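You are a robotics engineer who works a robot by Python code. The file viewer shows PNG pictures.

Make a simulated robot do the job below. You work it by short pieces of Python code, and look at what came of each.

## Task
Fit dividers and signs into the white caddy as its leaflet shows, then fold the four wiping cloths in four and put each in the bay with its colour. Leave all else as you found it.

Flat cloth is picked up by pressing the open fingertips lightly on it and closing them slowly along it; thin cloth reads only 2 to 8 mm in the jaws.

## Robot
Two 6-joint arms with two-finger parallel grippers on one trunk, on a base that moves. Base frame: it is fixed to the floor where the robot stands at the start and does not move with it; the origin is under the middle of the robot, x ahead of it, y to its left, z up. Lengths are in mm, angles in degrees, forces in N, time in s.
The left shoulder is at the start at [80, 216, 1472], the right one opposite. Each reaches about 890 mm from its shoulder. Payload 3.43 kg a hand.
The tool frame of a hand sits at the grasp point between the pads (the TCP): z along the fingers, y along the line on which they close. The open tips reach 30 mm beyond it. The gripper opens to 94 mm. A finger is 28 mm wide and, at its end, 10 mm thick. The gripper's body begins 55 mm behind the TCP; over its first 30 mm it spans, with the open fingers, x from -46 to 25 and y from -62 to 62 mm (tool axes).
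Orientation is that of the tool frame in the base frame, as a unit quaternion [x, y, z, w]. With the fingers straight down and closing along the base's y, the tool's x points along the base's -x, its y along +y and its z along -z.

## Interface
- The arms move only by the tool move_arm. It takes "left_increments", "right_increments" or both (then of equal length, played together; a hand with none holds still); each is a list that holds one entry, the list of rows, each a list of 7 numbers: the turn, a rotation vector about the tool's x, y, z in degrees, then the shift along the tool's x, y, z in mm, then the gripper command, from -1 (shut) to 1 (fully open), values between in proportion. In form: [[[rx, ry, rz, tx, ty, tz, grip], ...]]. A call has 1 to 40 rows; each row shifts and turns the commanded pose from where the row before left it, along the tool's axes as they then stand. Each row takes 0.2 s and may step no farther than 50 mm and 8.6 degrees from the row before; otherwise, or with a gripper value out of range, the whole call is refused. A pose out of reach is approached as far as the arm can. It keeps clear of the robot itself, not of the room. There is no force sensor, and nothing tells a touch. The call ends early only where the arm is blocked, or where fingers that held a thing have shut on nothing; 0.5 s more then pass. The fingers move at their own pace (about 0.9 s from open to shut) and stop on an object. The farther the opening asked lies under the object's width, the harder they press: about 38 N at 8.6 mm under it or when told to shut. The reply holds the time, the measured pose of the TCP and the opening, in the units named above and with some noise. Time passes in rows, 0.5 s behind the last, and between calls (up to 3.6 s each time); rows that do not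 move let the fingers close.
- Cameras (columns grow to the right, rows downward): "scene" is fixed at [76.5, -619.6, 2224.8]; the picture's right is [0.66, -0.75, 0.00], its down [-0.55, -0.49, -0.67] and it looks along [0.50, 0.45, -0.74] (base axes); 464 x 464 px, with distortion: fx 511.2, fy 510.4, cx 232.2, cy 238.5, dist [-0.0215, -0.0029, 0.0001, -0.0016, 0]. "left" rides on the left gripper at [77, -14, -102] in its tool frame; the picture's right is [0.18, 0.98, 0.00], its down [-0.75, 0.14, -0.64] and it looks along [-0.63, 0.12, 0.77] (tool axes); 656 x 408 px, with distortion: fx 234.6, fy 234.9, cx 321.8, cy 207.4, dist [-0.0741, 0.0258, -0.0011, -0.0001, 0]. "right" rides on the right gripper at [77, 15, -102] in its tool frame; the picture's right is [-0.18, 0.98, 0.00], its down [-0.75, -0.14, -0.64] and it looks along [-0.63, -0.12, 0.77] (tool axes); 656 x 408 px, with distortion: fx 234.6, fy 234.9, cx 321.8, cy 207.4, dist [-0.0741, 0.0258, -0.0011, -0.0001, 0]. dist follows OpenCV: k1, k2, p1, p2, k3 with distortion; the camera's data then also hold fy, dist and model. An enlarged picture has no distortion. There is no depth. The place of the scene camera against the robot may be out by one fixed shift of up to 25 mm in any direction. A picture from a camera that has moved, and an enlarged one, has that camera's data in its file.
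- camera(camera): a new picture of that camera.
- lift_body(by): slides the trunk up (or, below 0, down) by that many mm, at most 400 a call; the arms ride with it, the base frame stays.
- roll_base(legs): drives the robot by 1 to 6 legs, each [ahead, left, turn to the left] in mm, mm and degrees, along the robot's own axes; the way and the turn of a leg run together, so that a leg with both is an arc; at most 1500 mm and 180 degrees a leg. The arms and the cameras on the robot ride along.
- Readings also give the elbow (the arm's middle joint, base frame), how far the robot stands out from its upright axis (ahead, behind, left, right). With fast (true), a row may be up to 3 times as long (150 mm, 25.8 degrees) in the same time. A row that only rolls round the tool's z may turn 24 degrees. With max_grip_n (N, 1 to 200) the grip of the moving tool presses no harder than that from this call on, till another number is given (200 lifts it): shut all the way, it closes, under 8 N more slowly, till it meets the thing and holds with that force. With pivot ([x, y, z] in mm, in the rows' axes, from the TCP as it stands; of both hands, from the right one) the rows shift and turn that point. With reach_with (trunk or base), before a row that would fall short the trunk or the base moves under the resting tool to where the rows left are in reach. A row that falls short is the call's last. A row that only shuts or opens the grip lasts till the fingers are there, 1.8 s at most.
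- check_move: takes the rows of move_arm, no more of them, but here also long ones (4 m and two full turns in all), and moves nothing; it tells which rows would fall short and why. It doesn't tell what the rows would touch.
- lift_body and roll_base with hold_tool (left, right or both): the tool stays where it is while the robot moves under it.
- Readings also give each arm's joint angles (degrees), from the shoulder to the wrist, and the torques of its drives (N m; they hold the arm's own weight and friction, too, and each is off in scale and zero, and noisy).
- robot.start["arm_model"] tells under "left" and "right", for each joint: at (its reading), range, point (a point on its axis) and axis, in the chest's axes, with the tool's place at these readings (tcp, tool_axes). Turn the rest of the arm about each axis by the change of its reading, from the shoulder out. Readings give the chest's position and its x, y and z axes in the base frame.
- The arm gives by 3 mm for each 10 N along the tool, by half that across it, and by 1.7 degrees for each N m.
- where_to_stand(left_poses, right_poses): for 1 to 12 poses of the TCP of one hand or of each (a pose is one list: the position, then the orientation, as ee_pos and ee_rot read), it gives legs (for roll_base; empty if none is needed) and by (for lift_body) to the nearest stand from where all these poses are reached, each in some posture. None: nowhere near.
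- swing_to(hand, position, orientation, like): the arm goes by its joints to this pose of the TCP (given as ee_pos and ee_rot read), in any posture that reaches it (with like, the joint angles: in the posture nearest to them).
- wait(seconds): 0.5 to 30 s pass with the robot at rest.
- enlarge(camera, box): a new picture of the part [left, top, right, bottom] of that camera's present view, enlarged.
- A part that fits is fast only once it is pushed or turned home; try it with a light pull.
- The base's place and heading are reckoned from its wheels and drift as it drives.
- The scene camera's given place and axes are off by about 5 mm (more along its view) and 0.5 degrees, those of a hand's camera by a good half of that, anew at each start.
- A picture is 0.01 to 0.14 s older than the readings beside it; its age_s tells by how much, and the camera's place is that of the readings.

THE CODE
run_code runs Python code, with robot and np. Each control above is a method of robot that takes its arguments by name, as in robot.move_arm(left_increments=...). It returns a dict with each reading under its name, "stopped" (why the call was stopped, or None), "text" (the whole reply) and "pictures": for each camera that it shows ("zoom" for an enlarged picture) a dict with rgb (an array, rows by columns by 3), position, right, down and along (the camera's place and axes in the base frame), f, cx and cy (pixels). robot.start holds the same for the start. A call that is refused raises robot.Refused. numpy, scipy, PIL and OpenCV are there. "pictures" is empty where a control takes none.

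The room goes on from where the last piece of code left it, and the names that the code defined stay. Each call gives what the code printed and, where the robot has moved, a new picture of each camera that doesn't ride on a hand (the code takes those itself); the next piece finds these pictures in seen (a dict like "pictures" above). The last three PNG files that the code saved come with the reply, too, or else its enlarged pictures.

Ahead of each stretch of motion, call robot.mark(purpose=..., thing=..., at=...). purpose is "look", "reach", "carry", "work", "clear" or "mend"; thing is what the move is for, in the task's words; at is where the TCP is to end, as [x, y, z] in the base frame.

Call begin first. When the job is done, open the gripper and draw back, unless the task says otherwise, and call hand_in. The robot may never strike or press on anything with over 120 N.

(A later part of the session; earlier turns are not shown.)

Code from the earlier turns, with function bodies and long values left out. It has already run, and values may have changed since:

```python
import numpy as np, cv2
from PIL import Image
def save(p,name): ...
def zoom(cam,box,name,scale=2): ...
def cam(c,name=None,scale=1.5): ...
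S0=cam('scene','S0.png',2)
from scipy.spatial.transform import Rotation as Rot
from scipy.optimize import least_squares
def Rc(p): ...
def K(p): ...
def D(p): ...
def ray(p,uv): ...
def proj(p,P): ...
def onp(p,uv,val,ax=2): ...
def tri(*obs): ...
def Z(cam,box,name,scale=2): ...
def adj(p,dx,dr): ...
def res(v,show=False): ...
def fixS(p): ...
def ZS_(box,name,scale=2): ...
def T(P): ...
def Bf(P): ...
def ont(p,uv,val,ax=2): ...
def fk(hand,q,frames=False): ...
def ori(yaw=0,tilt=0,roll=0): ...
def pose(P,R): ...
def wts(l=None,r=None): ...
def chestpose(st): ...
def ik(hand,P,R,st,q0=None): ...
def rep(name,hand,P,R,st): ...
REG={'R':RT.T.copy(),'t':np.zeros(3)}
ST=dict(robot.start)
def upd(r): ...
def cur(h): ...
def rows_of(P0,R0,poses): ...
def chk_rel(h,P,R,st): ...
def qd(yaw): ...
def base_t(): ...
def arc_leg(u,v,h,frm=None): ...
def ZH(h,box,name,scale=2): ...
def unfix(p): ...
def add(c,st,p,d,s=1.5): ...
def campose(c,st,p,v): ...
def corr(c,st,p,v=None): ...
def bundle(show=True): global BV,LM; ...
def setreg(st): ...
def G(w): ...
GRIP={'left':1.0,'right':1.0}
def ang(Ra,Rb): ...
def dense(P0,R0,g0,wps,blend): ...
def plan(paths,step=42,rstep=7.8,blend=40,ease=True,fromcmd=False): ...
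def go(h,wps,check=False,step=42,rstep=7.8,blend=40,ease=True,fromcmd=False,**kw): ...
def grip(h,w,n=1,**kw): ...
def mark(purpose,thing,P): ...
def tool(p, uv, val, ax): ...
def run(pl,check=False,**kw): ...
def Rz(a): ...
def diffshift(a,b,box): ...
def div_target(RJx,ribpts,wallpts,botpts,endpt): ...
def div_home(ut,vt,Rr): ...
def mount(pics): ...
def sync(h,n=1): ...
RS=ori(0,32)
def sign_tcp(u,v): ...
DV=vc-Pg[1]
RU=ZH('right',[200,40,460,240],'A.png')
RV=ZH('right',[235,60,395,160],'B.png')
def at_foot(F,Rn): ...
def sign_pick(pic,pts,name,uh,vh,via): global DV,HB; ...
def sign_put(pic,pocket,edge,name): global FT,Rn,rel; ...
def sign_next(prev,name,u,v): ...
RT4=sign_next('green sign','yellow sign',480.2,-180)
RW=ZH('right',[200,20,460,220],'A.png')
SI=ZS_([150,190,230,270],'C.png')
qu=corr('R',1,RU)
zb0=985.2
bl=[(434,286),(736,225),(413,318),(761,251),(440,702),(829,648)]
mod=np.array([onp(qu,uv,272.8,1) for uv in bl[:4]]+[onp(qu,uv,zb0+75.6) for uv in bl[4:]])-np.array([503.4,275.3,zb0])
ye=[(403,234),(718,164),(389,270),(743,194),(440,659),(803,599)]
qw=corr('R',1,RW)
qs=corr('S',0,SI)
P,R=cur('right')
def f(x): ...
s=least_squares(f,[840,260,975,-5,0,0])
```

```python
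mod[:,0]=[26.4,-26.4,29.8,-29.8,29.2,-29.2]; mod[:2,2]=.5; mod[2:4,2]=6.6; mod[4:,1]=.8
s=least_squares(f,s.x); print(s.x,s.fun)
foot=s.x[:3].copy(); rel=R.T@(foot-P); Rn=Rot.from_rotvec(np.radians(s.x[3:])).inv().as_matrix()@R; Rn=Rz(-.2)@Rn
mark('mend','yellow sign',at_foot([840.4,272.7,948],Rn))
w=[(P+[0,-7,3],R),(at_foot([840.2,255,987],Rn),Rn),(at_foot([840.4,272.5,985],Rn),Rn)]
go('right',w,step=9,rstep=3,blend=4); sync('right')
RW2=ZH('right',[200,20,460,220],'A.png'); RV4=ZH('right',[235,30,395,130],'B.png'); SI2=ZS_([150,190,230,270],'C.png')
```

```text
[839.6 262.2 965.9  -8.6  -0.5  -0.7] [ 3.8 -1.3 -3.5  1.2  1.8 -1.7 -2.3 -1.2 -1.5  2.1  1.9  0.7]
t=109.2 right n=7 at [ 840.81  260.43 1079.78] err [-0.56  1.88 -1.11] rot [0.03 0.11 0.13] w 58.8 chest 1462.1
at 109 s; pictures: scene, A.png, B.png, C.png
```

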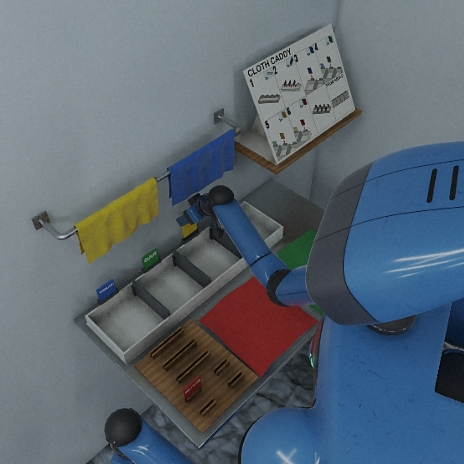

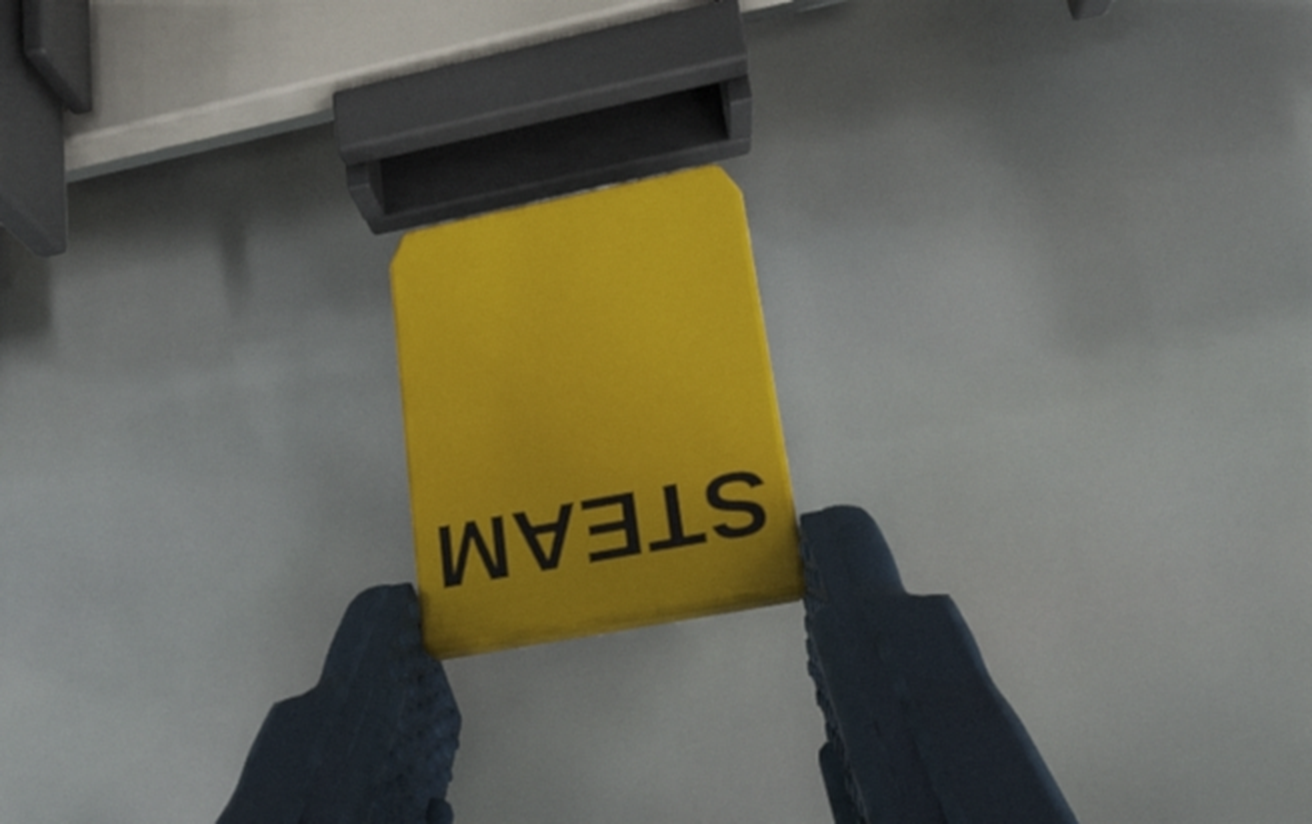

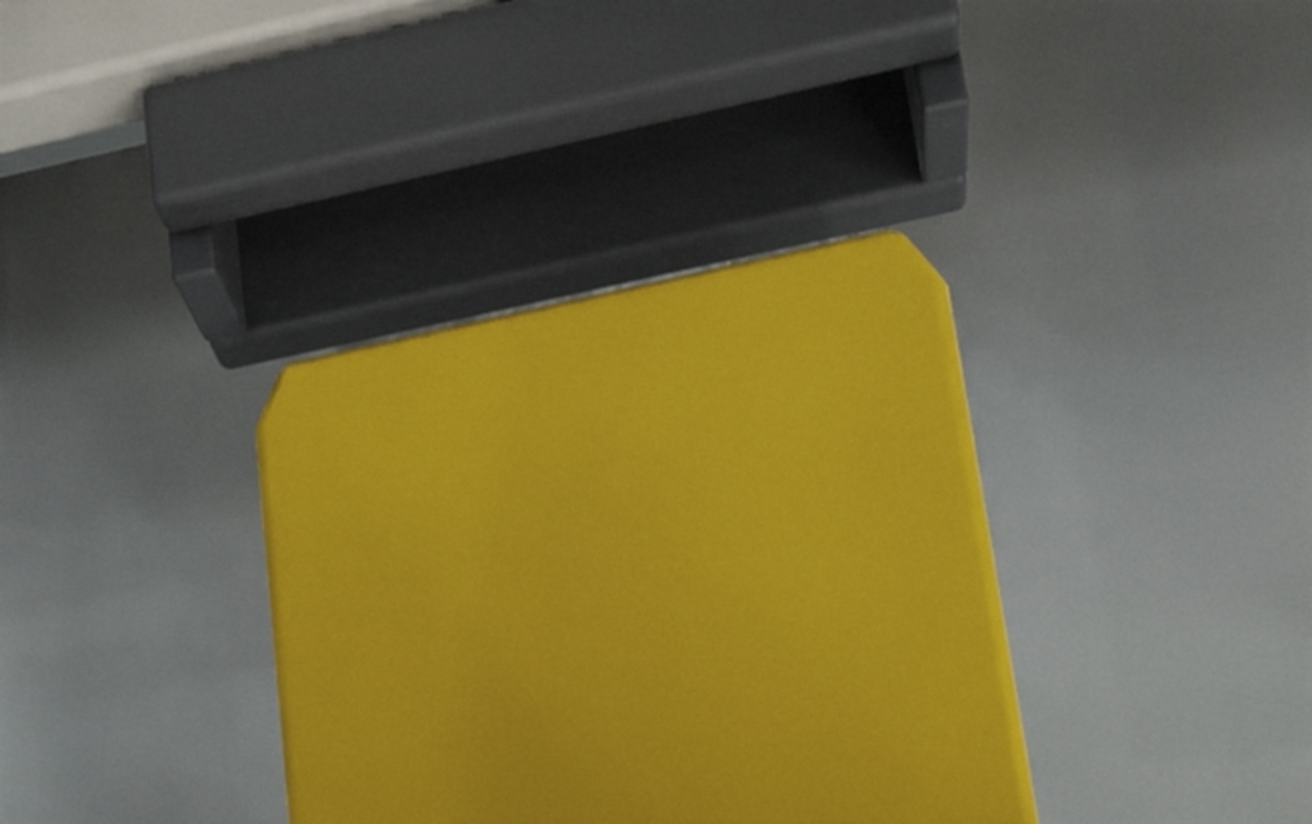

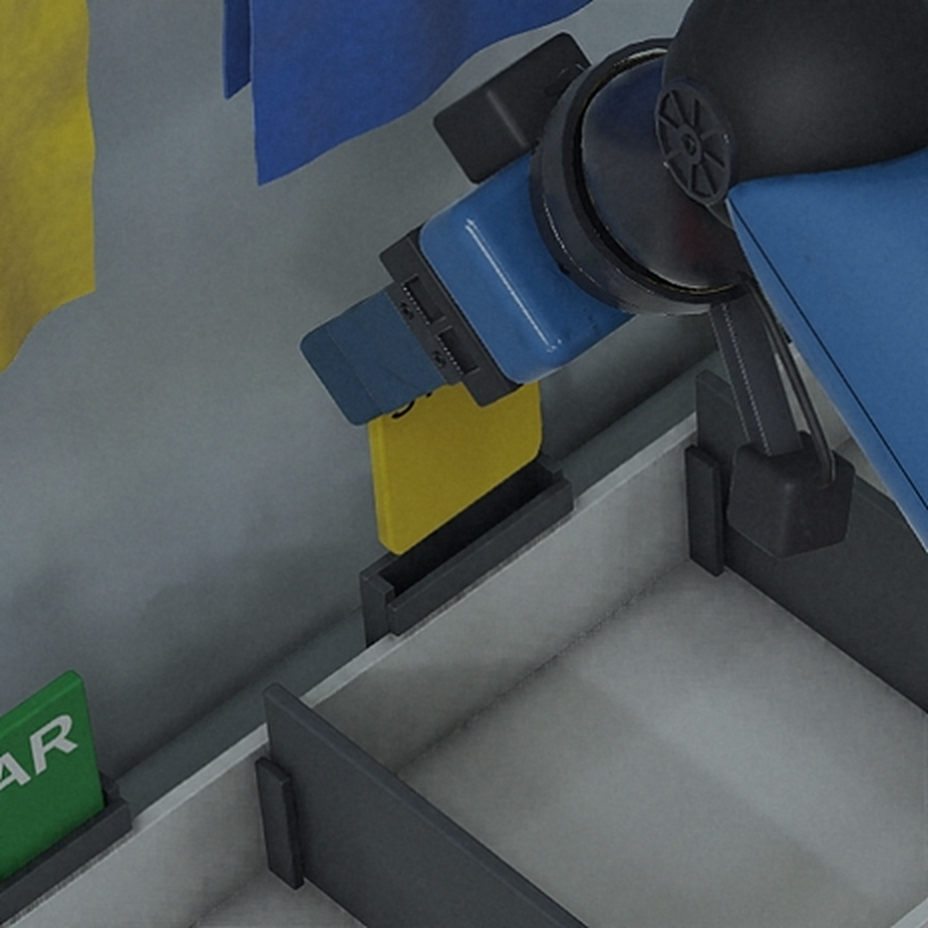

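```python
q=corr('R',1,RV4); qb=corr('R',1,RV); P,R=cur('right')
wb=onp(qb,(295,450),272.8,1)[0]-onp(qb,(991,317),272.8,1)[0]
with np.printoptions(precision=2):
    print('blue width',wb,'pred foot',P+R@rel)
    for v in (270,271,272,273,274): print(v,onp(q,(257,433),v,1)[0]-onp(q,(949,288),v,1)[0],onp(q,(287,366),v,1),onp(q,(899,231),v,1))
    print('pocket',np.array([onp(q,uv,974.35) for uv in [(246,331),(921,180),(213,269),(925,105)]]))
    qs=corr('S',0,SI2); print('tri',tri((q,(899,231)),(qs,(398,554))),'holder',tri((q,(965,209)),(qs,(360,571))))
```

```text
blue width 60.046228942493485 pred foot [839.56 273.48 983.7 ]
270 59.44389495700716 [865.83 270.   985.15] [812.81 270.   985.26]
271 59.88963276695449 [866.13 271.   984.24] [812.71 271.   984.35]
272 60.33537057690171 [866.42 272.   983.33] [812.6  272.   983.44]
273 60.78110838684893 [866.71 273.   982.42] [812.5  273.   982.53]
274 61.226846196796146 [867.01 274.   981.51] [812.39 274.   981.62]
pocket [[871.35 276.9  974.35]
 [809.47 277.01 974.35]
 [871.46 269.65 974.35]
 [808.99 269.6  974.35]]
tri (array([812.76, 270.23, 984.99]), [0.1, 0.1]) holder (array([805.87, 279.54, 975.99]), [0.1, 0.1])
at 109 s; pictures: none, as the robot has not moved
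```

```python
HB=cur('right')[0][2]-983.45
sign_put(RV4,[(246,331),(921,180),(213,269),(925,105)],[(287,366),(899,231)],'yellow sign');
```

```text
pocket [[871.35 276.9  974.35]
 [809.47 277.01 974.35]
 [871.46 269.65 974.35]
 [808.99 269.6  974.35]] edge [[866.25 271.43 983.85]
 [812.65 271.55 983.85]] foot [839.45 273.49 983.45] c [840.32 273.29 974.35] yaw -0.02815132427249706 [8.38 0.51 0.43]
t=109.7 right n=1 at [ 841.72  260.28 1074.48] err [ 0.21  0.78 -0.19] rot [-0.02  0.04  0.05] w 58.8 chest 1462.1
resid [0.2 0. ]
t=110.8 right n=3 at [ 841.73  260.18 1061.48] err [0.42 0.71 0.31] rot [ 0.16  0.08 -0.03] w 58.8 chest 1462.1
foot [840.4 274.2 965.4] [0.17, 18.98, -0.16, 8.69, 0.26, 0.78, -0.03]
t=112.2 right n=5 at [ 841.05  259.74 1044.28] err [-0.25  0.27  9.11] rot [ 0.97 -0.18  0.04] w 58.8 chest 1462.2
foot [840.2 275.2 948.4] [0.73, 11.02, -0.11, 2.32, -0.13, -0.82, 0.02]
t=112.8 right n=1 at [ 841.66  261.38 1044.68] err [0.35 1.91 0.96] rot [ 0.06 -0.03  0.02] w 58.8 chest 1461.8
at 113 s; pictures: scene, B.png
```

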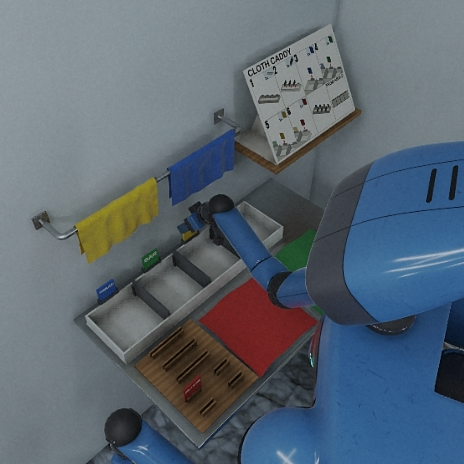

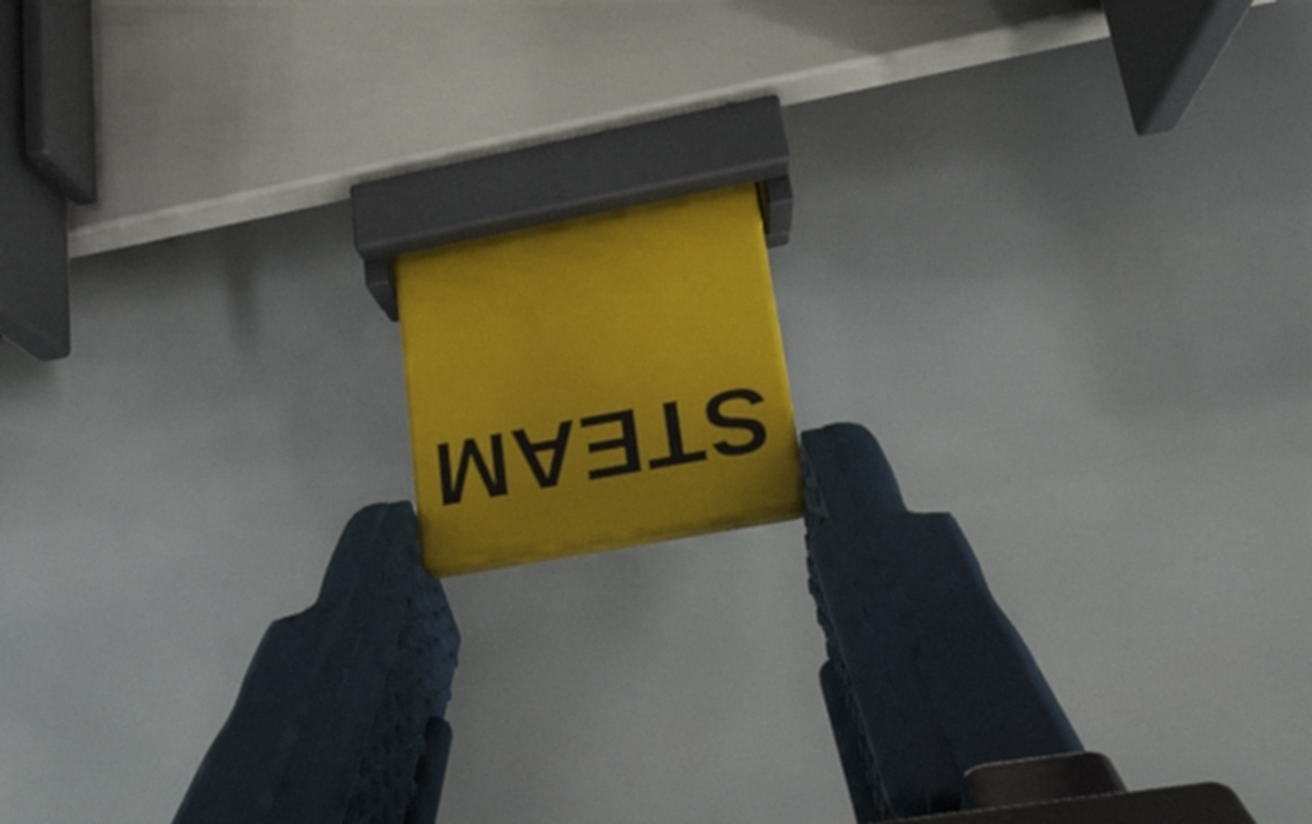

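```python
def sign_next(prev,name,u,v):
    P,R=cur('right'); mark('clear',prev,P+[0,-45,25]); grip('right',78)
    Pn=sign_tcp(u,v); mark('reach',name,Pn); P,R=cur('right')
    w=[(P+[0,-50,18],R),([(P[0]+u)/2,20,1050],RS),(Pn+[0,0,48],RS)]
    o=robot.check_move(right_increments=[rows_of(*plan({'right':w},46,7.8,25)['right'])])['text']; print(o); assert 'every row' in o
    go('right',w,blend=25,step=46); sync('right'); print(cur('right')[0])
    return ZH('right',[180,0,500,220],'A.png')
RT5=sign_next('yellow sign','red sign',480.2,-119.5)
```

```text
t=113.5 right w 78.1 [ 841.6  260.6 1042.8] None
every row is in reach
t=116.7 right n=13 at [ 482.48 -129.19 1029.48] err [ 2.28 -1.74 -1.24] rot [ 0.54 -0.   -0.1 ] w 78.1 chest 1462.0
[ 482.3 -129.7 1029.4]
at 117 s; pictures: scene, A.png
```

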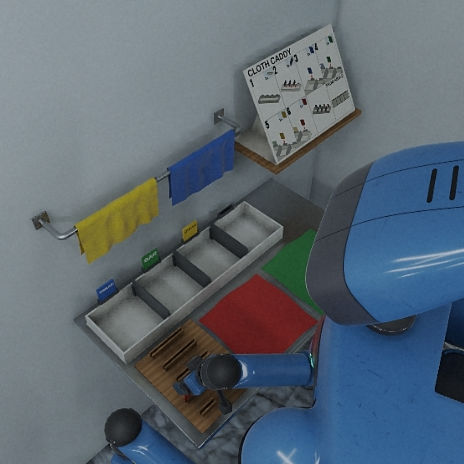

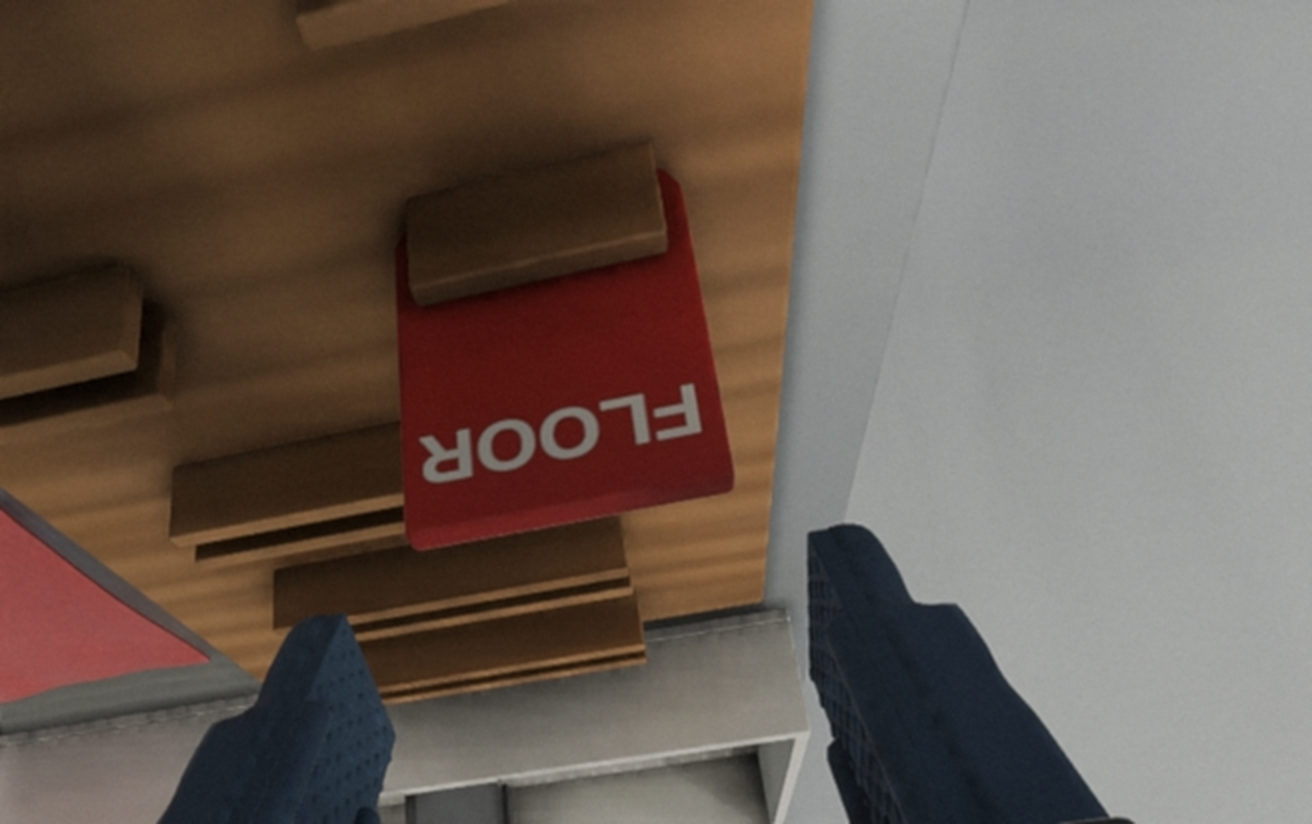

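```python
def sign_pick(pic,pts,name,uh,vh):
    global HB,DV
    q=corr('R',1,pic); b=[onp(q,uv,981.5) for uv in pts]
    uc=(b[0][0]+b[1][0])/2; vc=(b[0][1]+b[1][1])/2-2.6; print(b,uc,vc)
    assert abs(abs(b[0][0]-b[1][0])-59.4)<1.5
    go('right',[(sign_tcp(uc,vc),RS)],step=20); grip('right',0); assert 57<ST['right_width']<61
    sync('right'); Pg=cur('right')[0].copy(); HB=Pg[2]-906.0; DV=vc-Pg[1]; print(HB,DV)
    mark('carry',name,[uh,vh-DV,1025])
    a=ZH('right',[200,40,460,240],None)
    go('right',[(Pg+[0,0,48],RS)],step=18)
    b=ZH('right',[200,40,460,240],'A.png'); d=diffshift(a,b,(470,500,780,640)); print('slip',d); assert d is not None and np.abs(d).max()<5
    w=[([700,-30,1073],RS),([uh,205,1072],RS),([uh,vh-DV-1,984.5+HB],RS)]
    go('right',w,blend=30,step=44); sync('right'); print(cur('right')[0],ST['right_joint angles'])
    return ZH('right',[235,60,395,160],'B.png')
RV5=sign_pick(RT5,[(416,550),(733,491)],'red sign',1008.4,272.3)
```

```text
[array([ 510.9, -117.9,  981.5]), array([ 452. , -118.3,  981.5])] 481.44826728784994 -120.70209651361634
t=117.8 right n=4 at [ 480.98 -127.57  982.98] err [-0.47  1.08  0.26] rot [-0.13 -0.02 -0.1 ] w 78.1 chest 1462.0
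t=118.7 right w 59.2 [ 480.3 -127.9  983.4] None
77.15469905252655 7.828248606293386
t=119.9 right n=4 at [ 480.1  -128.02 1031.68] err [-0.14  0.51  0.53] rot [-0.21  0.01  0.08] w 59.2 chest 1462.0
slip [-0.   0.1]
t=124.5 right n=17 at [1007.54  264.83 1060.88] err [-0.86  1.36 -0.77] rot [ 0.18 -0.06  0.06] w 59.2 chest 1462.0
[1007.4  264.3 1060.8] [46.9, 45.4, 0.0, 51.4, 15.3, -68.3, -29.5]
at 125 s; pictures: scene, A.png, B.png
```

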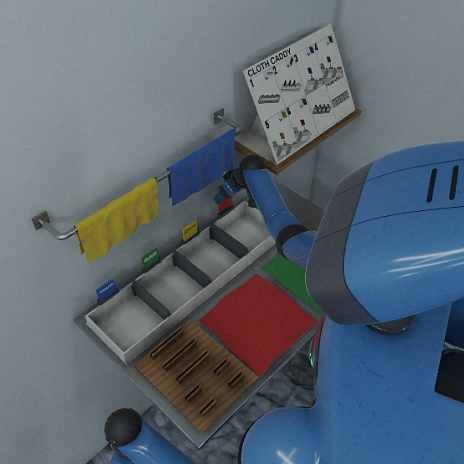

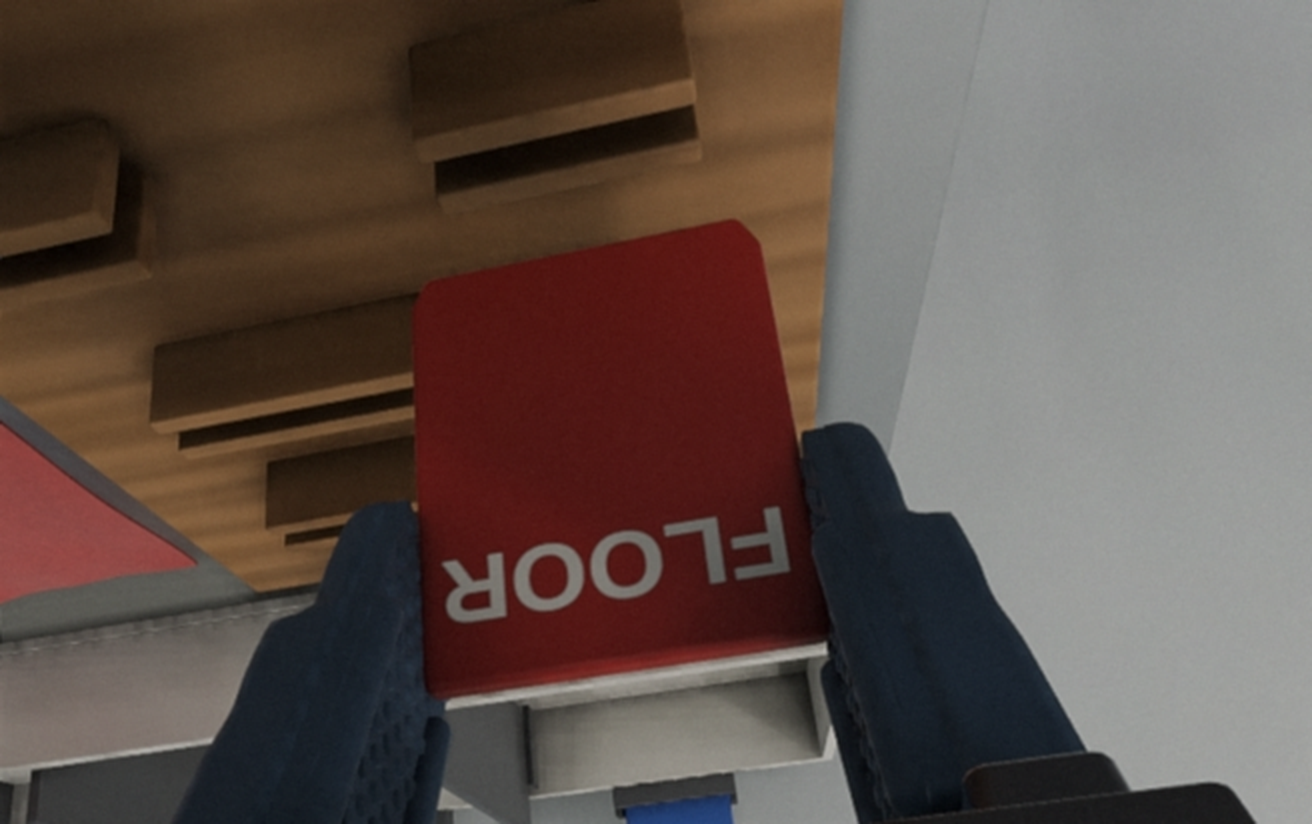

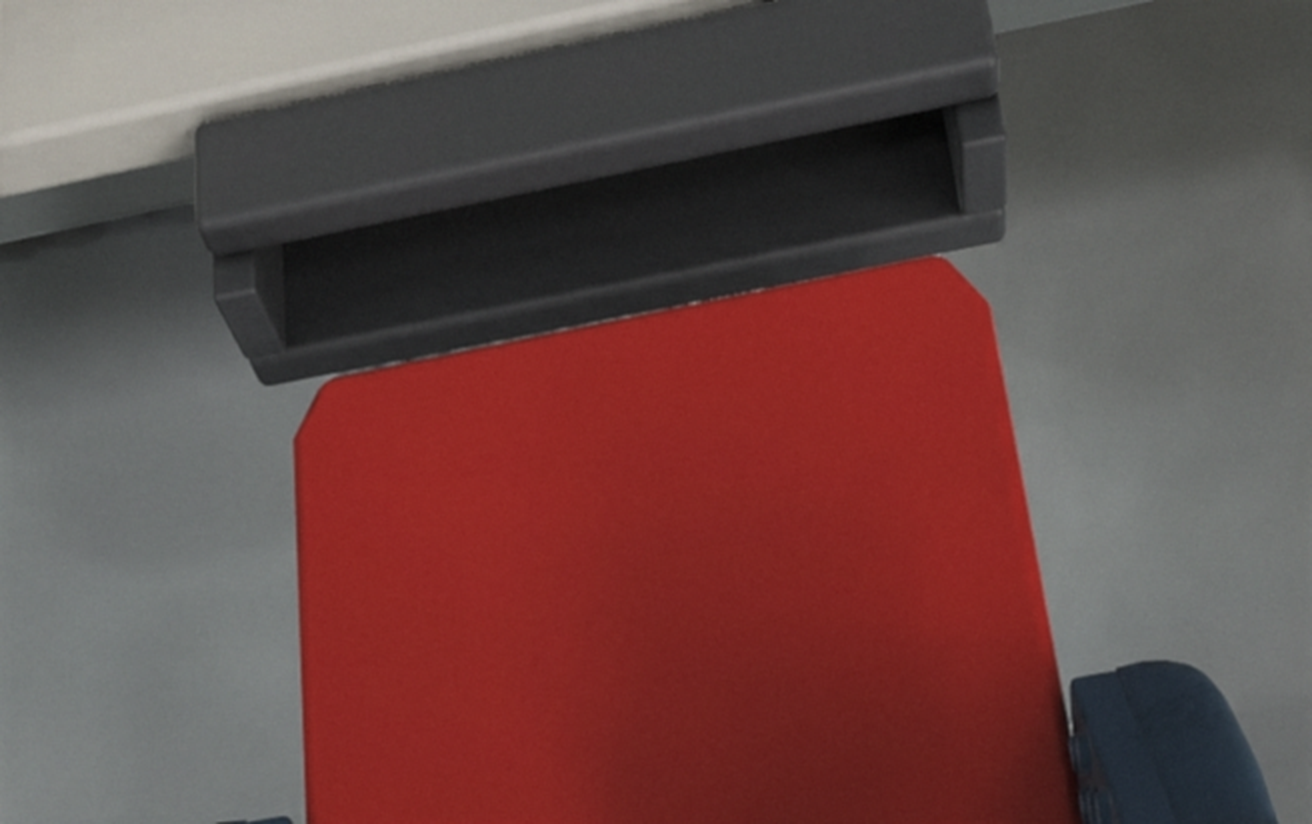

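```python
sign_put(RV5,[(286,347),(961,212),(254,288),(963,142)],[(329,380),(938,256)],'red sign');
```

```text
pocket [[1039.41  276.73  974.35]
 [ 977.5   277.04  974.35]
 [1039.58  269.59  974.35]
 [ 977.13  269.77  974.35]] edge [[1033.76  271.57  984.04]
 [ 980.64  271.43  984.04]] foot [1007.2   273.5   983.64] c [1008.4   273.28  974.35] yaw 0.43589233840574465 [ 0.14 -0.05  0.09]
t=125.2 right n=1 at [1008.96  264.51 1055.18] err [ 0.4   0.41 -0.47] rot [-0.01  0.07 -0.25] w 59.2 chest 1462.0
resid [ 0.2 -0.3]
t=126.8 right n=3 at [1009.06  264.62 1042.98] err [0.7  0.25 0.83] rot [-0.01  0.07 -0.25] w 59.2 chest 1462.0
foot [1008.8  273.8  965.8] [0.11, 23.24, -0.14, 8.42, 0.48, 0.54, -0.03]
t=128.0 right n=5 at [1009.49  264.14 1025.58] err [ 1.13 -0.23  9.43] rot [ 0.58  0.11 -0.07] w 59.2 chest 1462.2
foot [1009.2  274.1  948.5] [-0.21, 17.04, 0.01, 4.1, -0.17, -0.04, -0.07]
t=128.6 right n=1 at [1009.54  264.85 1025.68] err [1.19 0.48 0.8 ] rot [ 0.06  0.1  -0.07] w 59.2 chest 1461.8
at 129 s; pictures: scene, B.png
```

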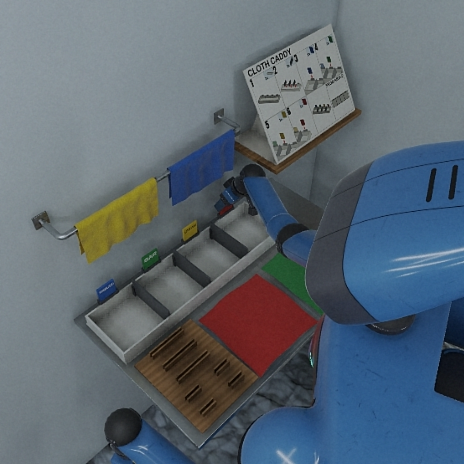

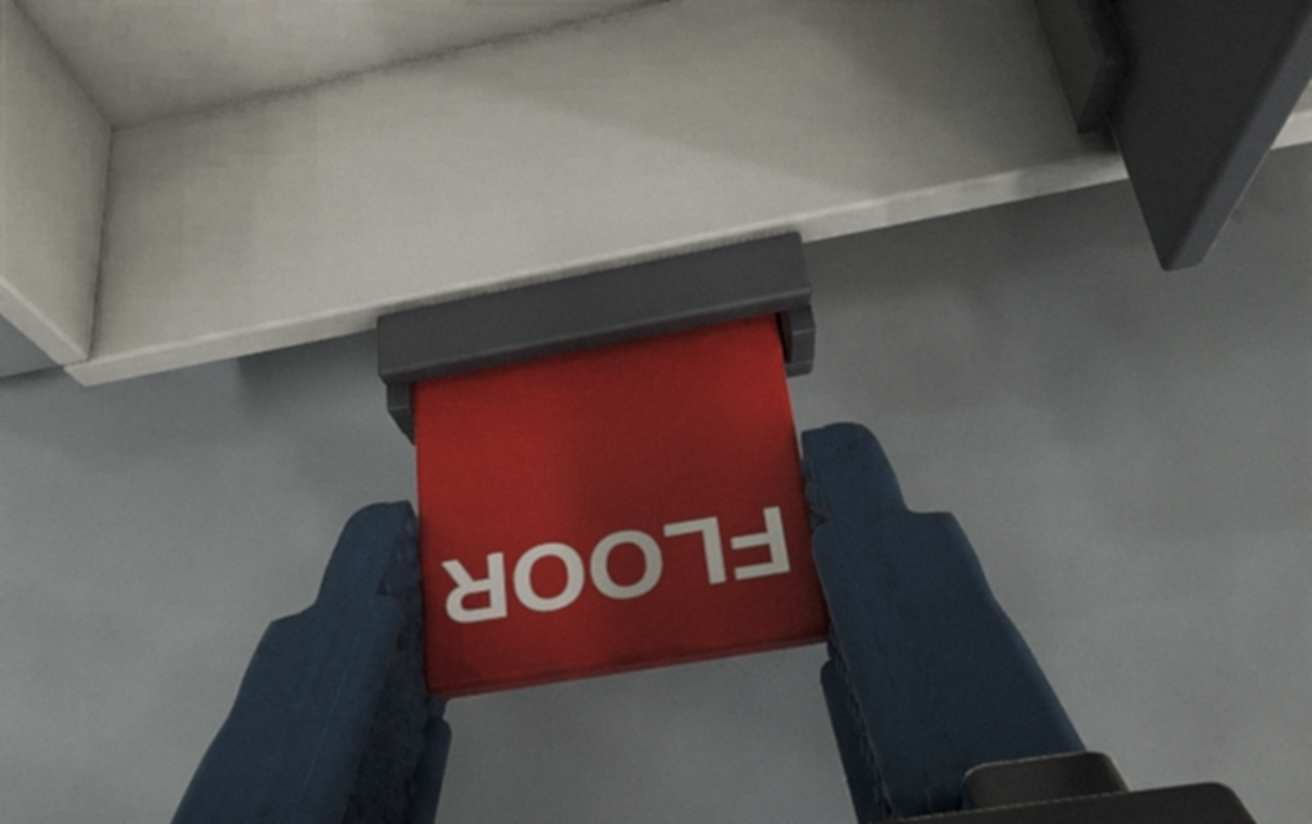

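```python
def ik_fast(hand,P,R,st):
    # analytic: j1 yaw, j2 pitch, elbow, spherical wrist
    c,Rb=chestpose(st); p=Rb.T@(np.array(P,float)-c); Rr=Rb.T@R; sg=1 if hand=='left' else -1
    w=p-Rr[:,2]*205-np.array([79.8,215.6*sg,0]); r=np.hypot(w[0],w[1]); az=np.arctan2(w[1],w[0]); d=np.hypot(r,w[2])
    a=np.hypot(37,362.3); b=np.hypot(37,317.7); oa=np.arctan2(37,362.3); ob=np.arctan2(37,317.7)
    cs=(d*d-a*a-b*b)/(2*a*b)
    if abs(cs)>1: return None
    g=np.arccos(cs); q3=g+oa+ob; q2=np.arctan2(r,-w[2])-np.arctan2(b*np.sin(g),a+b*np.cos(g))-oa
    F=Rot.from_euler('ZY',[az,-(q2+q3)]).as_matrix(); M=F.T@Rr@np.diag([-1,1,-1.])
    e=Rot.from_matrix(M).as_euler('ZYZ',degrees=True)
    el=Rb@(np.array([79.8,215.6*sg,0])+Rot.from_euler('ZY',[az,-q2]).apply([37,0,-362.3]))+c
    return np.array([np.degrees(az)*sg,np.degrees(q2),np.degrees(q3),e[0],-e[1],e[2]]),el,d
P,R=cur('right'); u,v,h=base_t(); print(ik_fast('right',P,R,(u,v,h,1462)),ST['right_joint angles'])
def margin(hand,P,R,st):
    o=ik_fast(hand,P,R,st)
    if o is None: return -99
    q,el,d=o
    return min(107-abs(q[0]),q[1]+66,147-q[2],115+q[4],172-abs(q[5]),(675-d)/2)
def Rax(ax,a): return Rot.from_rotvec(np.array(ax,float)/np.linalg.norm(ax)*np.radians(a)).as_matrix()
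def tcp_of(tip,R): return np.array(tip,float)-30*R[:,2]
def stage2(uc,v,z,phi,tau=10,s=45):
    RL=Rax([1,0,0],phi)@ori(-90,tau); RR=Rax([1,0,0],phi)@ori(90,tau)
    return [('left',tcp_of([uc-s,v,z],RL),RL),('right',tcp_of([uc+s,v,z],RR),RR)]
def stage1(u,z,t):
    R=ori(0,t); return [('left',tcp_of([u,24,z],R),R),('right',tcp_of([u,-196,z],R),R)]
sets={'red1':stage1(782,902,0)+stage1(782,1045,20)+stage1(920,902,0),
      'green1':stage1(1063,902,0)+stage1(1063,1045,10),
      's2':stage2(860,-88,902,0)+stage2(860,-88,1090,35),
      'bay4':stage2(1009,225,1040,40)+stage2(1009,120,912,10),
      'bay3':stage2(840,225,1040,40)+stage2(840,120,912,10),
      'bay2':stage2(672,225,1040,40)+stage2(672,120,912,10),
      'bay1':stage2(504,225,1040,40)+stage2(504,120,912,10)}
for b in [(680,-470,60),(680,-470,70),(680,-500,70),(680,-440,70),(680,-480,80),(680,-480,90),(620,-480,90)]:
    print(b,{k:max((round(min(margin(*x,(*b,z)) for x in v)),z) for z in (1505,1460,1420,1380,1340)) for k,v in sets.items()})
```

```text
(array([ 47.2,  45.7,  44.5, -16. , -61.9,  31.1]), array([ 862.5, -126.4, 1235.3]), np.float64(657.634867853568)) [47.0, 45.9, 0.0, 44.3, 16.0, -61.8, -31.0]
(680, -470, 60) {'red1': (11, 1505), 'green1': (-14, 1420), 's2': (13, 1505), 'bay4': (13, 1340), 'bay3': (14, 1380), 'bay2': (9, 1380), 'bay1': (-99, 1505)}
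(680, -470, 70) {'red1': (11, 1505), 'green1': (-99, 1505), 's2': (13, 1505), 'bay4': (22, 1380), 'bay3': (23, 1420), 'bay2': (17, 1420), 'bay1': (0, 1340)}
(680, -500, 70) {'red1': (4, 1460), 'green1': (-99, 1505), 's2': (18, 1505), 'bay4': (18, 1340), 'bay3': (19, 1380), 'bay2': (12, 1380), 'bay1': (-99, 1505)}
(680, -440, 70) {'red1': (9, 1505), 'green1': (-36, 1340), 's2': (9, 1505), 'bay4': (24, 1420), 'bay3': (28, 1460), 'bay2': (23, 1460), 'bay1': (5, 1380)}
(680, -480, 80) {'red1': (3, 1460), 'green1': (-99, 1505), 's2': (9, 1505), 'bay4': (9, 1340), 'bay3': (31, 1460), 'bay2': (24, 1460), 'bay1': (10, 1380)}
(680, -480, 90) {'red1': (-7, 1420), 'green1': (-99, 1505), 's2': (5, 1505), 'bay4': (-99, 1505), 'bay3': (20, 1420), 'bay2': (31, 1460), 'bay1': (19, 1420)}
(620, -480, 90) {'red1': (-99, 1505), 'green1': (-99, 1505), 's2': (8, 1505), 'bay4': (-99, 1505), 'bay3': (13, 1380), 'bay2': (29, 1460), 'bay1': (24, 1460)}
at 129 s; pictures: none, as the robot has not moved
```

```python
def topview(p,box,z,ppm=2.0):
    u0,v0,u1,v1=box; W=int((u1-u0)*ppm);H=int((v1-v0)*ppm)
    uu,vv=np.meshgrid(u0+(np.arange(W)+.5)/ppm,v1-(np.arange(H)+.5)/ppm)
    X=np.c_[uu.ravel(),vv.ravel(),np.full(uu.size,z)]; Q=(X-p['position'])@Rc(p).T
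    x=Q[:,0]/Q[:,2];y=Q[:,1]/Q[:,2];k=D(p);r2=x*x+y*y;rad=1+k[0]*r2+k[1]*r2*r2
    xd=x*rad+2*k[2]*x*y+k[3]*(r2+2*x*x);yd=y*rad+k[2]*(r2+2*y*y)+2*k[3]*x*y
    mx=(xd*p['f']+p['cx']);my=(yd*p.get('fy',p['f'])+p['cy']); bad=(Q[:,2]<=1)|(r2>3.5); mx[bad]=-1
    return cv2.remap(p['rgb'],mx.reshape(H,W).astype(np.float32),my.reshape(H,W).astype(np.float32),cv2.INTER_CUBIC)
def grid(im,box,ppm=2.0,st=50):
    im=im.copy();u0,v0,u1,v1=box
    for u in range(int(np.ceil(u0/st)*st),int(u1),st):
        x=int((u-u0)*ppm); o=im.copy(); cv2.line(o,(x,0),(x,im.shape[0]),(255,255,255),1); im=cv2.addWeighted(o,.35,im,.65,0); cv2.putText(im,str(u),(x+2,12),0,.42,(255,255,0),1)
    for v in range(int(np.ceil(v0/st)*st),int(v1),st):
        y=int((v1-v)*ppm); o=im.copy(); cv2.line(o,(0,y),(im.shape[1],y),(255,255,255),1); im=cv2.addWeighted(o,.35,im,.65,0); cv2.putText(im,str(v),(2,y-2),0,.42,(255,255,0),1)
    return im
HUE={'red':(170,8),'green':(50,85),'yellow':(18,36),'blue':(105,125)}
def cmask(im,c,smin=110):
    h=cv2.cvtColor(im,cv2.COLOR_RGB2HSV); a,b=HUE[c]
    m=((h[...,0]>=a)&(h[...,0]<=b)) if a<b else ((h[...,0]>=a)|(h[...,0]<=b))
    m=(m&(h[...,1]>smin)&(h[...,2]>30)).astype(np.uint8); m=cv2.morphologyEx(m,cv2.MORPH_OPEN,np.ones((3,3)))
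    n,l,s,_=cv2.connectedComponentsWithStats(m)
    return (l==1+np.argmax(s[1:,4])) if n>1 else m>0
def outline(im,box,c,ppm=2.0,smin=110):
    m=cmask(im,c,smin); ys,xs=np.nonzero(m); U=box[0]+(xs+.5)/ppm; Vv=box[3]-(ys+.5)/ppm; return U,Vv
def Stab(p): return corr('S',0,p)
bx=[620,-260,1240,110]
im=topview(Stab(S0),bx,901); Image.fromarray(grid(im,bx)).save('A.png')
for c in('red','green'):
    U,Vv=outline(im,bx,c); print(c,'centre',U.mean().round(1),Vv.mean().round(1),'area',(len(U)/4)**.5)
    for v in (25,-30,-85,-140,-195): k=abs(Vv-v)<3; print('  v',v,U[k].min(),U[k].max(),(U[k].min()+U[k].max())/2)
    for u in U.mean()+np.array([-110,-55,0,55,110]): k=abs(U-u)<3; print('  u',round(u),Vv[k].min(),Vv[k].max(),(Vv[k].min()+Vv[k].max())/2)
```

```text
red centre 785.9 -80.3 area 259.265308130494
  v 25 660.25 916.25 788.25
  v -30 660.25 919.25 789.75
  v -85 655.75 919.75 787.75
  v -140 653.25 913.75 783.5
  v -195 648.25 908.75 778.5
  u 676 -209.75 49.75 -80.0
  u 731 -206.25 51.25 -77.5
  u 786 -208.75 54.75 -77.0
  u 841 -209.25 47.75 -80.75
  u 896 -216.25 43.75 -86.25
green centre 1070.1 -81.3 area 255.74499017576082
  v 25 945.75 1198.75 1072.25
  v -30 946.75 1200.75 1073.75
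  v -85 941.25 1202.75 1072.0
  v -140 939.75 1195.25 1067.5
  v -195 936.75 1191.25 1064.0
  u 960 -209.25 47.25 -81.0
  u 1015 -206.25 48.75 -78.75
  u 1070 -208.75 52.25 -78.25
  u 1125 -209.75 44.75 -82.5
  u 1180 -215.25 40.75 -87.25
at 129 s; pictures: A.png
```

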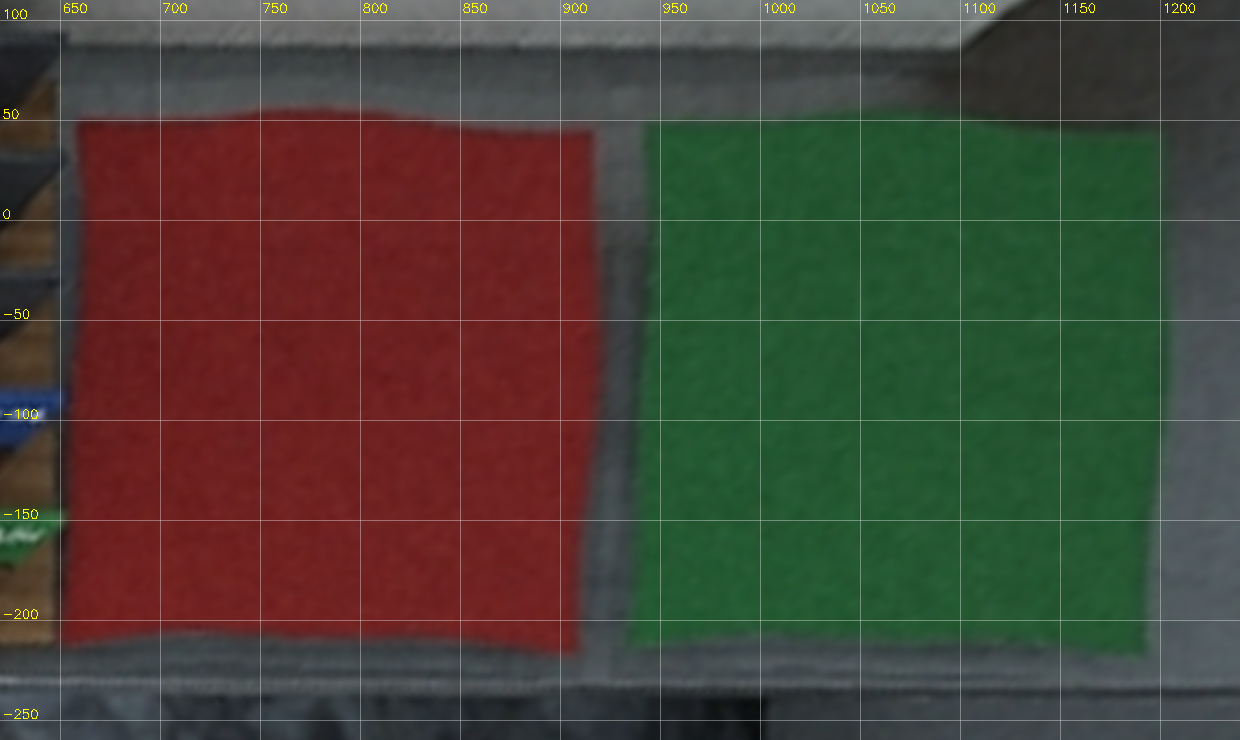

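```python
Pm=np.array([850,-90,985.]); Rm=ori(0,15)
for st in [(552,-527,110,1462),(552,-527,110,1502),(616,-505,90,1502),(680,-470,70,1502)]:
    z=Pm+[0,0,st[3]-1462]; print(st,margin('right',z,Rm,st),ik_fast('right',z,Rm,st)[0])
P,R=cur('right'); w=[(P+[0,-55,20],R,G(78)),([940,60,1040],ori(0,25),G(42)),(Pm,Rm,G(42))]
GRIP['right']=G(78); go('right',w,check=True); GRIP['right']=-1
```

```text
(552, -527, 110, 1462) 16.82094051236635 [ 47.5 -12.7 124.3  -6.9 -98.2  25.7]
(552, -527, 110, 1502) 16.82094051236635 [ 47.5 -12.7 124.3  -6.9 -98.2  25.7]
(616, -505, 90, 1502) 18.04911469816382 [  3.7  -9.9 121.8  -1.  -97.    3.5]
(680, -470, 70, 1502) 17.81116979832862 [-30.4  -2.3 114.2   2.7 -97.2  -9.7]
11 rows: every row is in reach
at 129 s; pictures: scene
```

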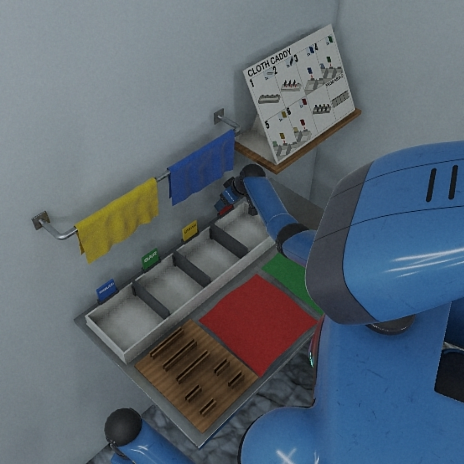

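```python
def pose(P,R): return [float(x) for x in REG['R'].T@(np.array(P,float)-REG['t'])]+[float(x) for x in Rot.from_matrix(REG['R'].T@R).as_quat()]
def wts2(l=None,r=None):
    k={}
    if l: k['left_poses']=[pose(*a) for a in l]
    if r: k['right_poses']=[pose(*a) for a in r]
    o=robot.where_to_stand(**k)
    if o['legs'] is None: return None
    u,v,h=base_t()
    for a,b,t in o['legs']:
        d=Rz(h)@[a,b,0]; u+=d[0];v+=d[1];h+=t
    return u,v,h,o['by']
res_=[]
for tgt_ in [(1150,-100),(1250,-100),(1350,-100),(1420,-200),(1300,-300),(1400,-400),(1450,-500),(1500,-600),(1550,-600),(1300,0),(1200,50),(1100,100),(1500,-300)]:
    for hand in 'lr':
        s_=wts2(**{hand:[([*tgt_,1150],ori(-45,20))]})
        if s_:
            u,v,h,by=s_; c=Rz(-h)@[1033-u,-382-v,0]
            print(tgt_,hand,np.round(s_),'corner in robot frame',c[:2].round(),'dist',round(np.hypot(*c[:2])),'to front',round(1033-u) if v<-382 else '')
        else: print(tgt_,hand,None)
```

```text
(1150, -100) l [ 696. -477.   50.    0.] corner in robot frame [ 290. -196.] dist 350 to front 337
(1150, -100) r [ 555. -527.  110.    0.] corner in robot frame [ -25. -499.] dist 499 to front 478
(1250, -100) l [ 696. -477.   20.    0.] corner in robot frame [349. -25.] dist 350 to front 337
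(1250, -100) r [ 555. -527.  110.    0.] corner in robot frame [ -25. -499.] dist 499 to front 478
(1350, -100) l [ 696. -477.   20. -100.] corner in robot frame [349. -25.] dist 350 to front 337
(1350, -100) r [ 626. -502.  110.    0.] corner in robot frame [ -25. -424.] dist 425 to front 407
(1420, -200) l None
(1420, -200) r [ 696. -477.  110.    0.] corner in robot frame [ -25. -349.] dist 350 to front 337
(1300, -300) l [ 696. -477.   20.    0.] corner in robot frame [349. -25.] dist 350 to front 337
(1300, -300) r [ 555. -527.  110.    0.] corner in robot frame [ -25. -499.] dist 499 to front 478
(1400, -400) l None
(1400, -400) r [ 676. -643.  110.    0.] corner in robot frame [ 125. -424.] dist 442 to front 357
(1450, -500) l None
(1450, -500) r [ 676. -643.   95.    0.] corner in robot frame [ 231. -377.] dist 442 to front 357
(1500, -600) l None
(1500, -600) r [ 702. -714.   95.    0.] corner in robot frame [ 303. -358.] dist 469 to front 331
(1550, -600) l None
(1550, -600) r [ 702. -714.   80. -100.] corner in robot frame [ 385. -267.] dist 469 to front 331
(1300, 0) l [ 696. -477.   20. -100.] corner in robot frame [349. -25.] dist 350 to front 337
(1300, 0) r [ 600. -431.  110.    0.] corner in robot frame [-100. -424.] dist 435 to front 433
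(1200, 50) l [ 696. -477.   20.    0.] corner in robot frame [349. -25.] dist 350 to front 337
(1200, 50) r [ 626. -502.  110.    0.] corner in robot frame [ -25. -424.] dist 425 to front 407
(1100, 100) l [ 626. -502.   20.    0.] corner in robot frame [424. -25.] dist 425 to front 407
(1100, 100) r [ 555. -527.  110.    0.] corner in robot frame [ -25. -499.] dist 499 to front 478
(1500, -300) l None
(1500, -300) r [ 696. -477.   95.    0.] corner in robot frame [  66. -343.] dist 350 to front 337
at 129 s; pictures: scene
```

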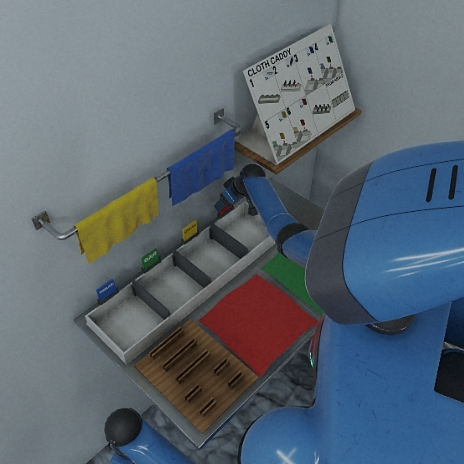

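```python
sets['green1u']=stage2(1070,-80,902,0,0,108)+stage2(1070,-80,1045,25,0,108)
for b in [(660,-465,68),(660,-450,68)]:
    print(b,{k:max((round(min(margin(*x,(*b,z)) for x in v)),z) for z in (1505,1460,1420,1380,1340)) for k,v in sets.items()})
P,R=cur('right'); mark('clear','red sign',Pm); grip('right',78)
go('right',w,blend=30,step=46)
mark('reach','red cloth',[780,-187,930])
r=upd(robot.lift_body(by=40))
leg=arc_leg(660,-460,68); print(leg)
r=upd(robot.roll_base(legs=[leg],hold_tool='right')); print(r['text']); print(base_t(),cur('left'),cur('right'))
```

```text
(660, -465, 68) {'red1': (9, 1505), 'green1': (-99, 1505), 's2': (14, 1505), 'bay4': (20, 1380), 'bay3': (23, 1420), 'bay2': (17, 1420), 'bay1': (1, 1380), 'green1u': (14, 1505)}
(660, -450, 68) {'red1': (10, 1505), 'green1': (-99, 1505), 's2': (12, 1505), 'bay4': (21, 1380), 'bay3': (25, 1460), 'bay2': (18, 1460), 'bay1': (6, 1380), 'green1u': (13, 1505)}
t=129.5 right w 78.1 [1009.2  264.  1025.1] None
t=132.0 right n=10 at [851.77 -90.93 986.28] err [ 1.77 -0.93  1.28] rot [ 0.03 -0.02  0.42] w 42.2 chest 1462.0
[71.10504191248711, -105.89884736722409, -41.76689952388378]
clock: 139.5
left_ee_pos: [670.8, -36.8, 1029.9]
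left_ee_rot: [-0.539, 0.842, 0.001, 0.0]
left_width: 94.0
left_joint angles: [-8.2, 1.7, 0.0, 112.0, -0.1, -113.7, 8.1]
left_joint torques: [0.29, 12.43, -0.21, 7.92, 0.05, -0.01, -0.02]
left_elbow: [506.0, -294.0, 1141.0]
right_ee_pos: [850.3, -134.8, 1027.0]
right_ee_rot: [-0.686, 0.716, 0.089, 0.095]
right_width: 42.2
right_joint angles: [-28.8, -2.7, 0.0, 115.1, -1.9, -97.6, 6.1]
right_joint torques: [0.01, 9.1, -0.4, 8.09, 0.06, 0.33, -0.01]
right_elbow: [870.0, -494.0, 1138.0]
trunk travel left (down, up): [-833.0, 7.0]
robot x, y, heading: [639.7, -496.3, 65.4]
stands out: [480.0, 380.0, 360.0, 360.0]
chest position: [641.9, -497.0, 1501.8]
chest axes: [[0.4164, 0.9092, 0.0003], [-0.9092, 0.4164, -0.0004], [-0.0005, -0.0001, 1.0]]
(np.float64(657.2238005007035), np.float64(-461.99863419282826), np.float64(68.76689952388378)) (array([ 661.3,   -1.5, 1029.6]), array([[-0.4, -0.9, -0. ],
       [-0.9,  0.4,  0. ],
       [-0. ,  0. , -1. ]])) (array([ 846.2,  -88.8, 1026.7]), array([[ 0. , -1. , -0. ],
       [-1. , -0. ,  0.3],
       [-0.3, -0. , -1. ]]))
at 140 s; pictures: scene
```

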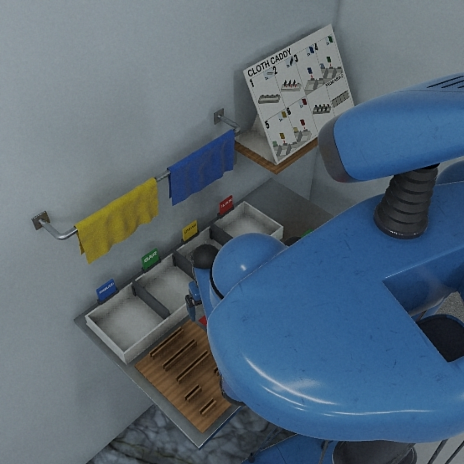

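```python
sync('left'); sync('right')
L3=ZH('left',[0,0,656,260],'A.png'); R3=ZH('right',[0,0,656,260],'B.png')
```

```text
at 140 s; pictures: A.png, B.png
```

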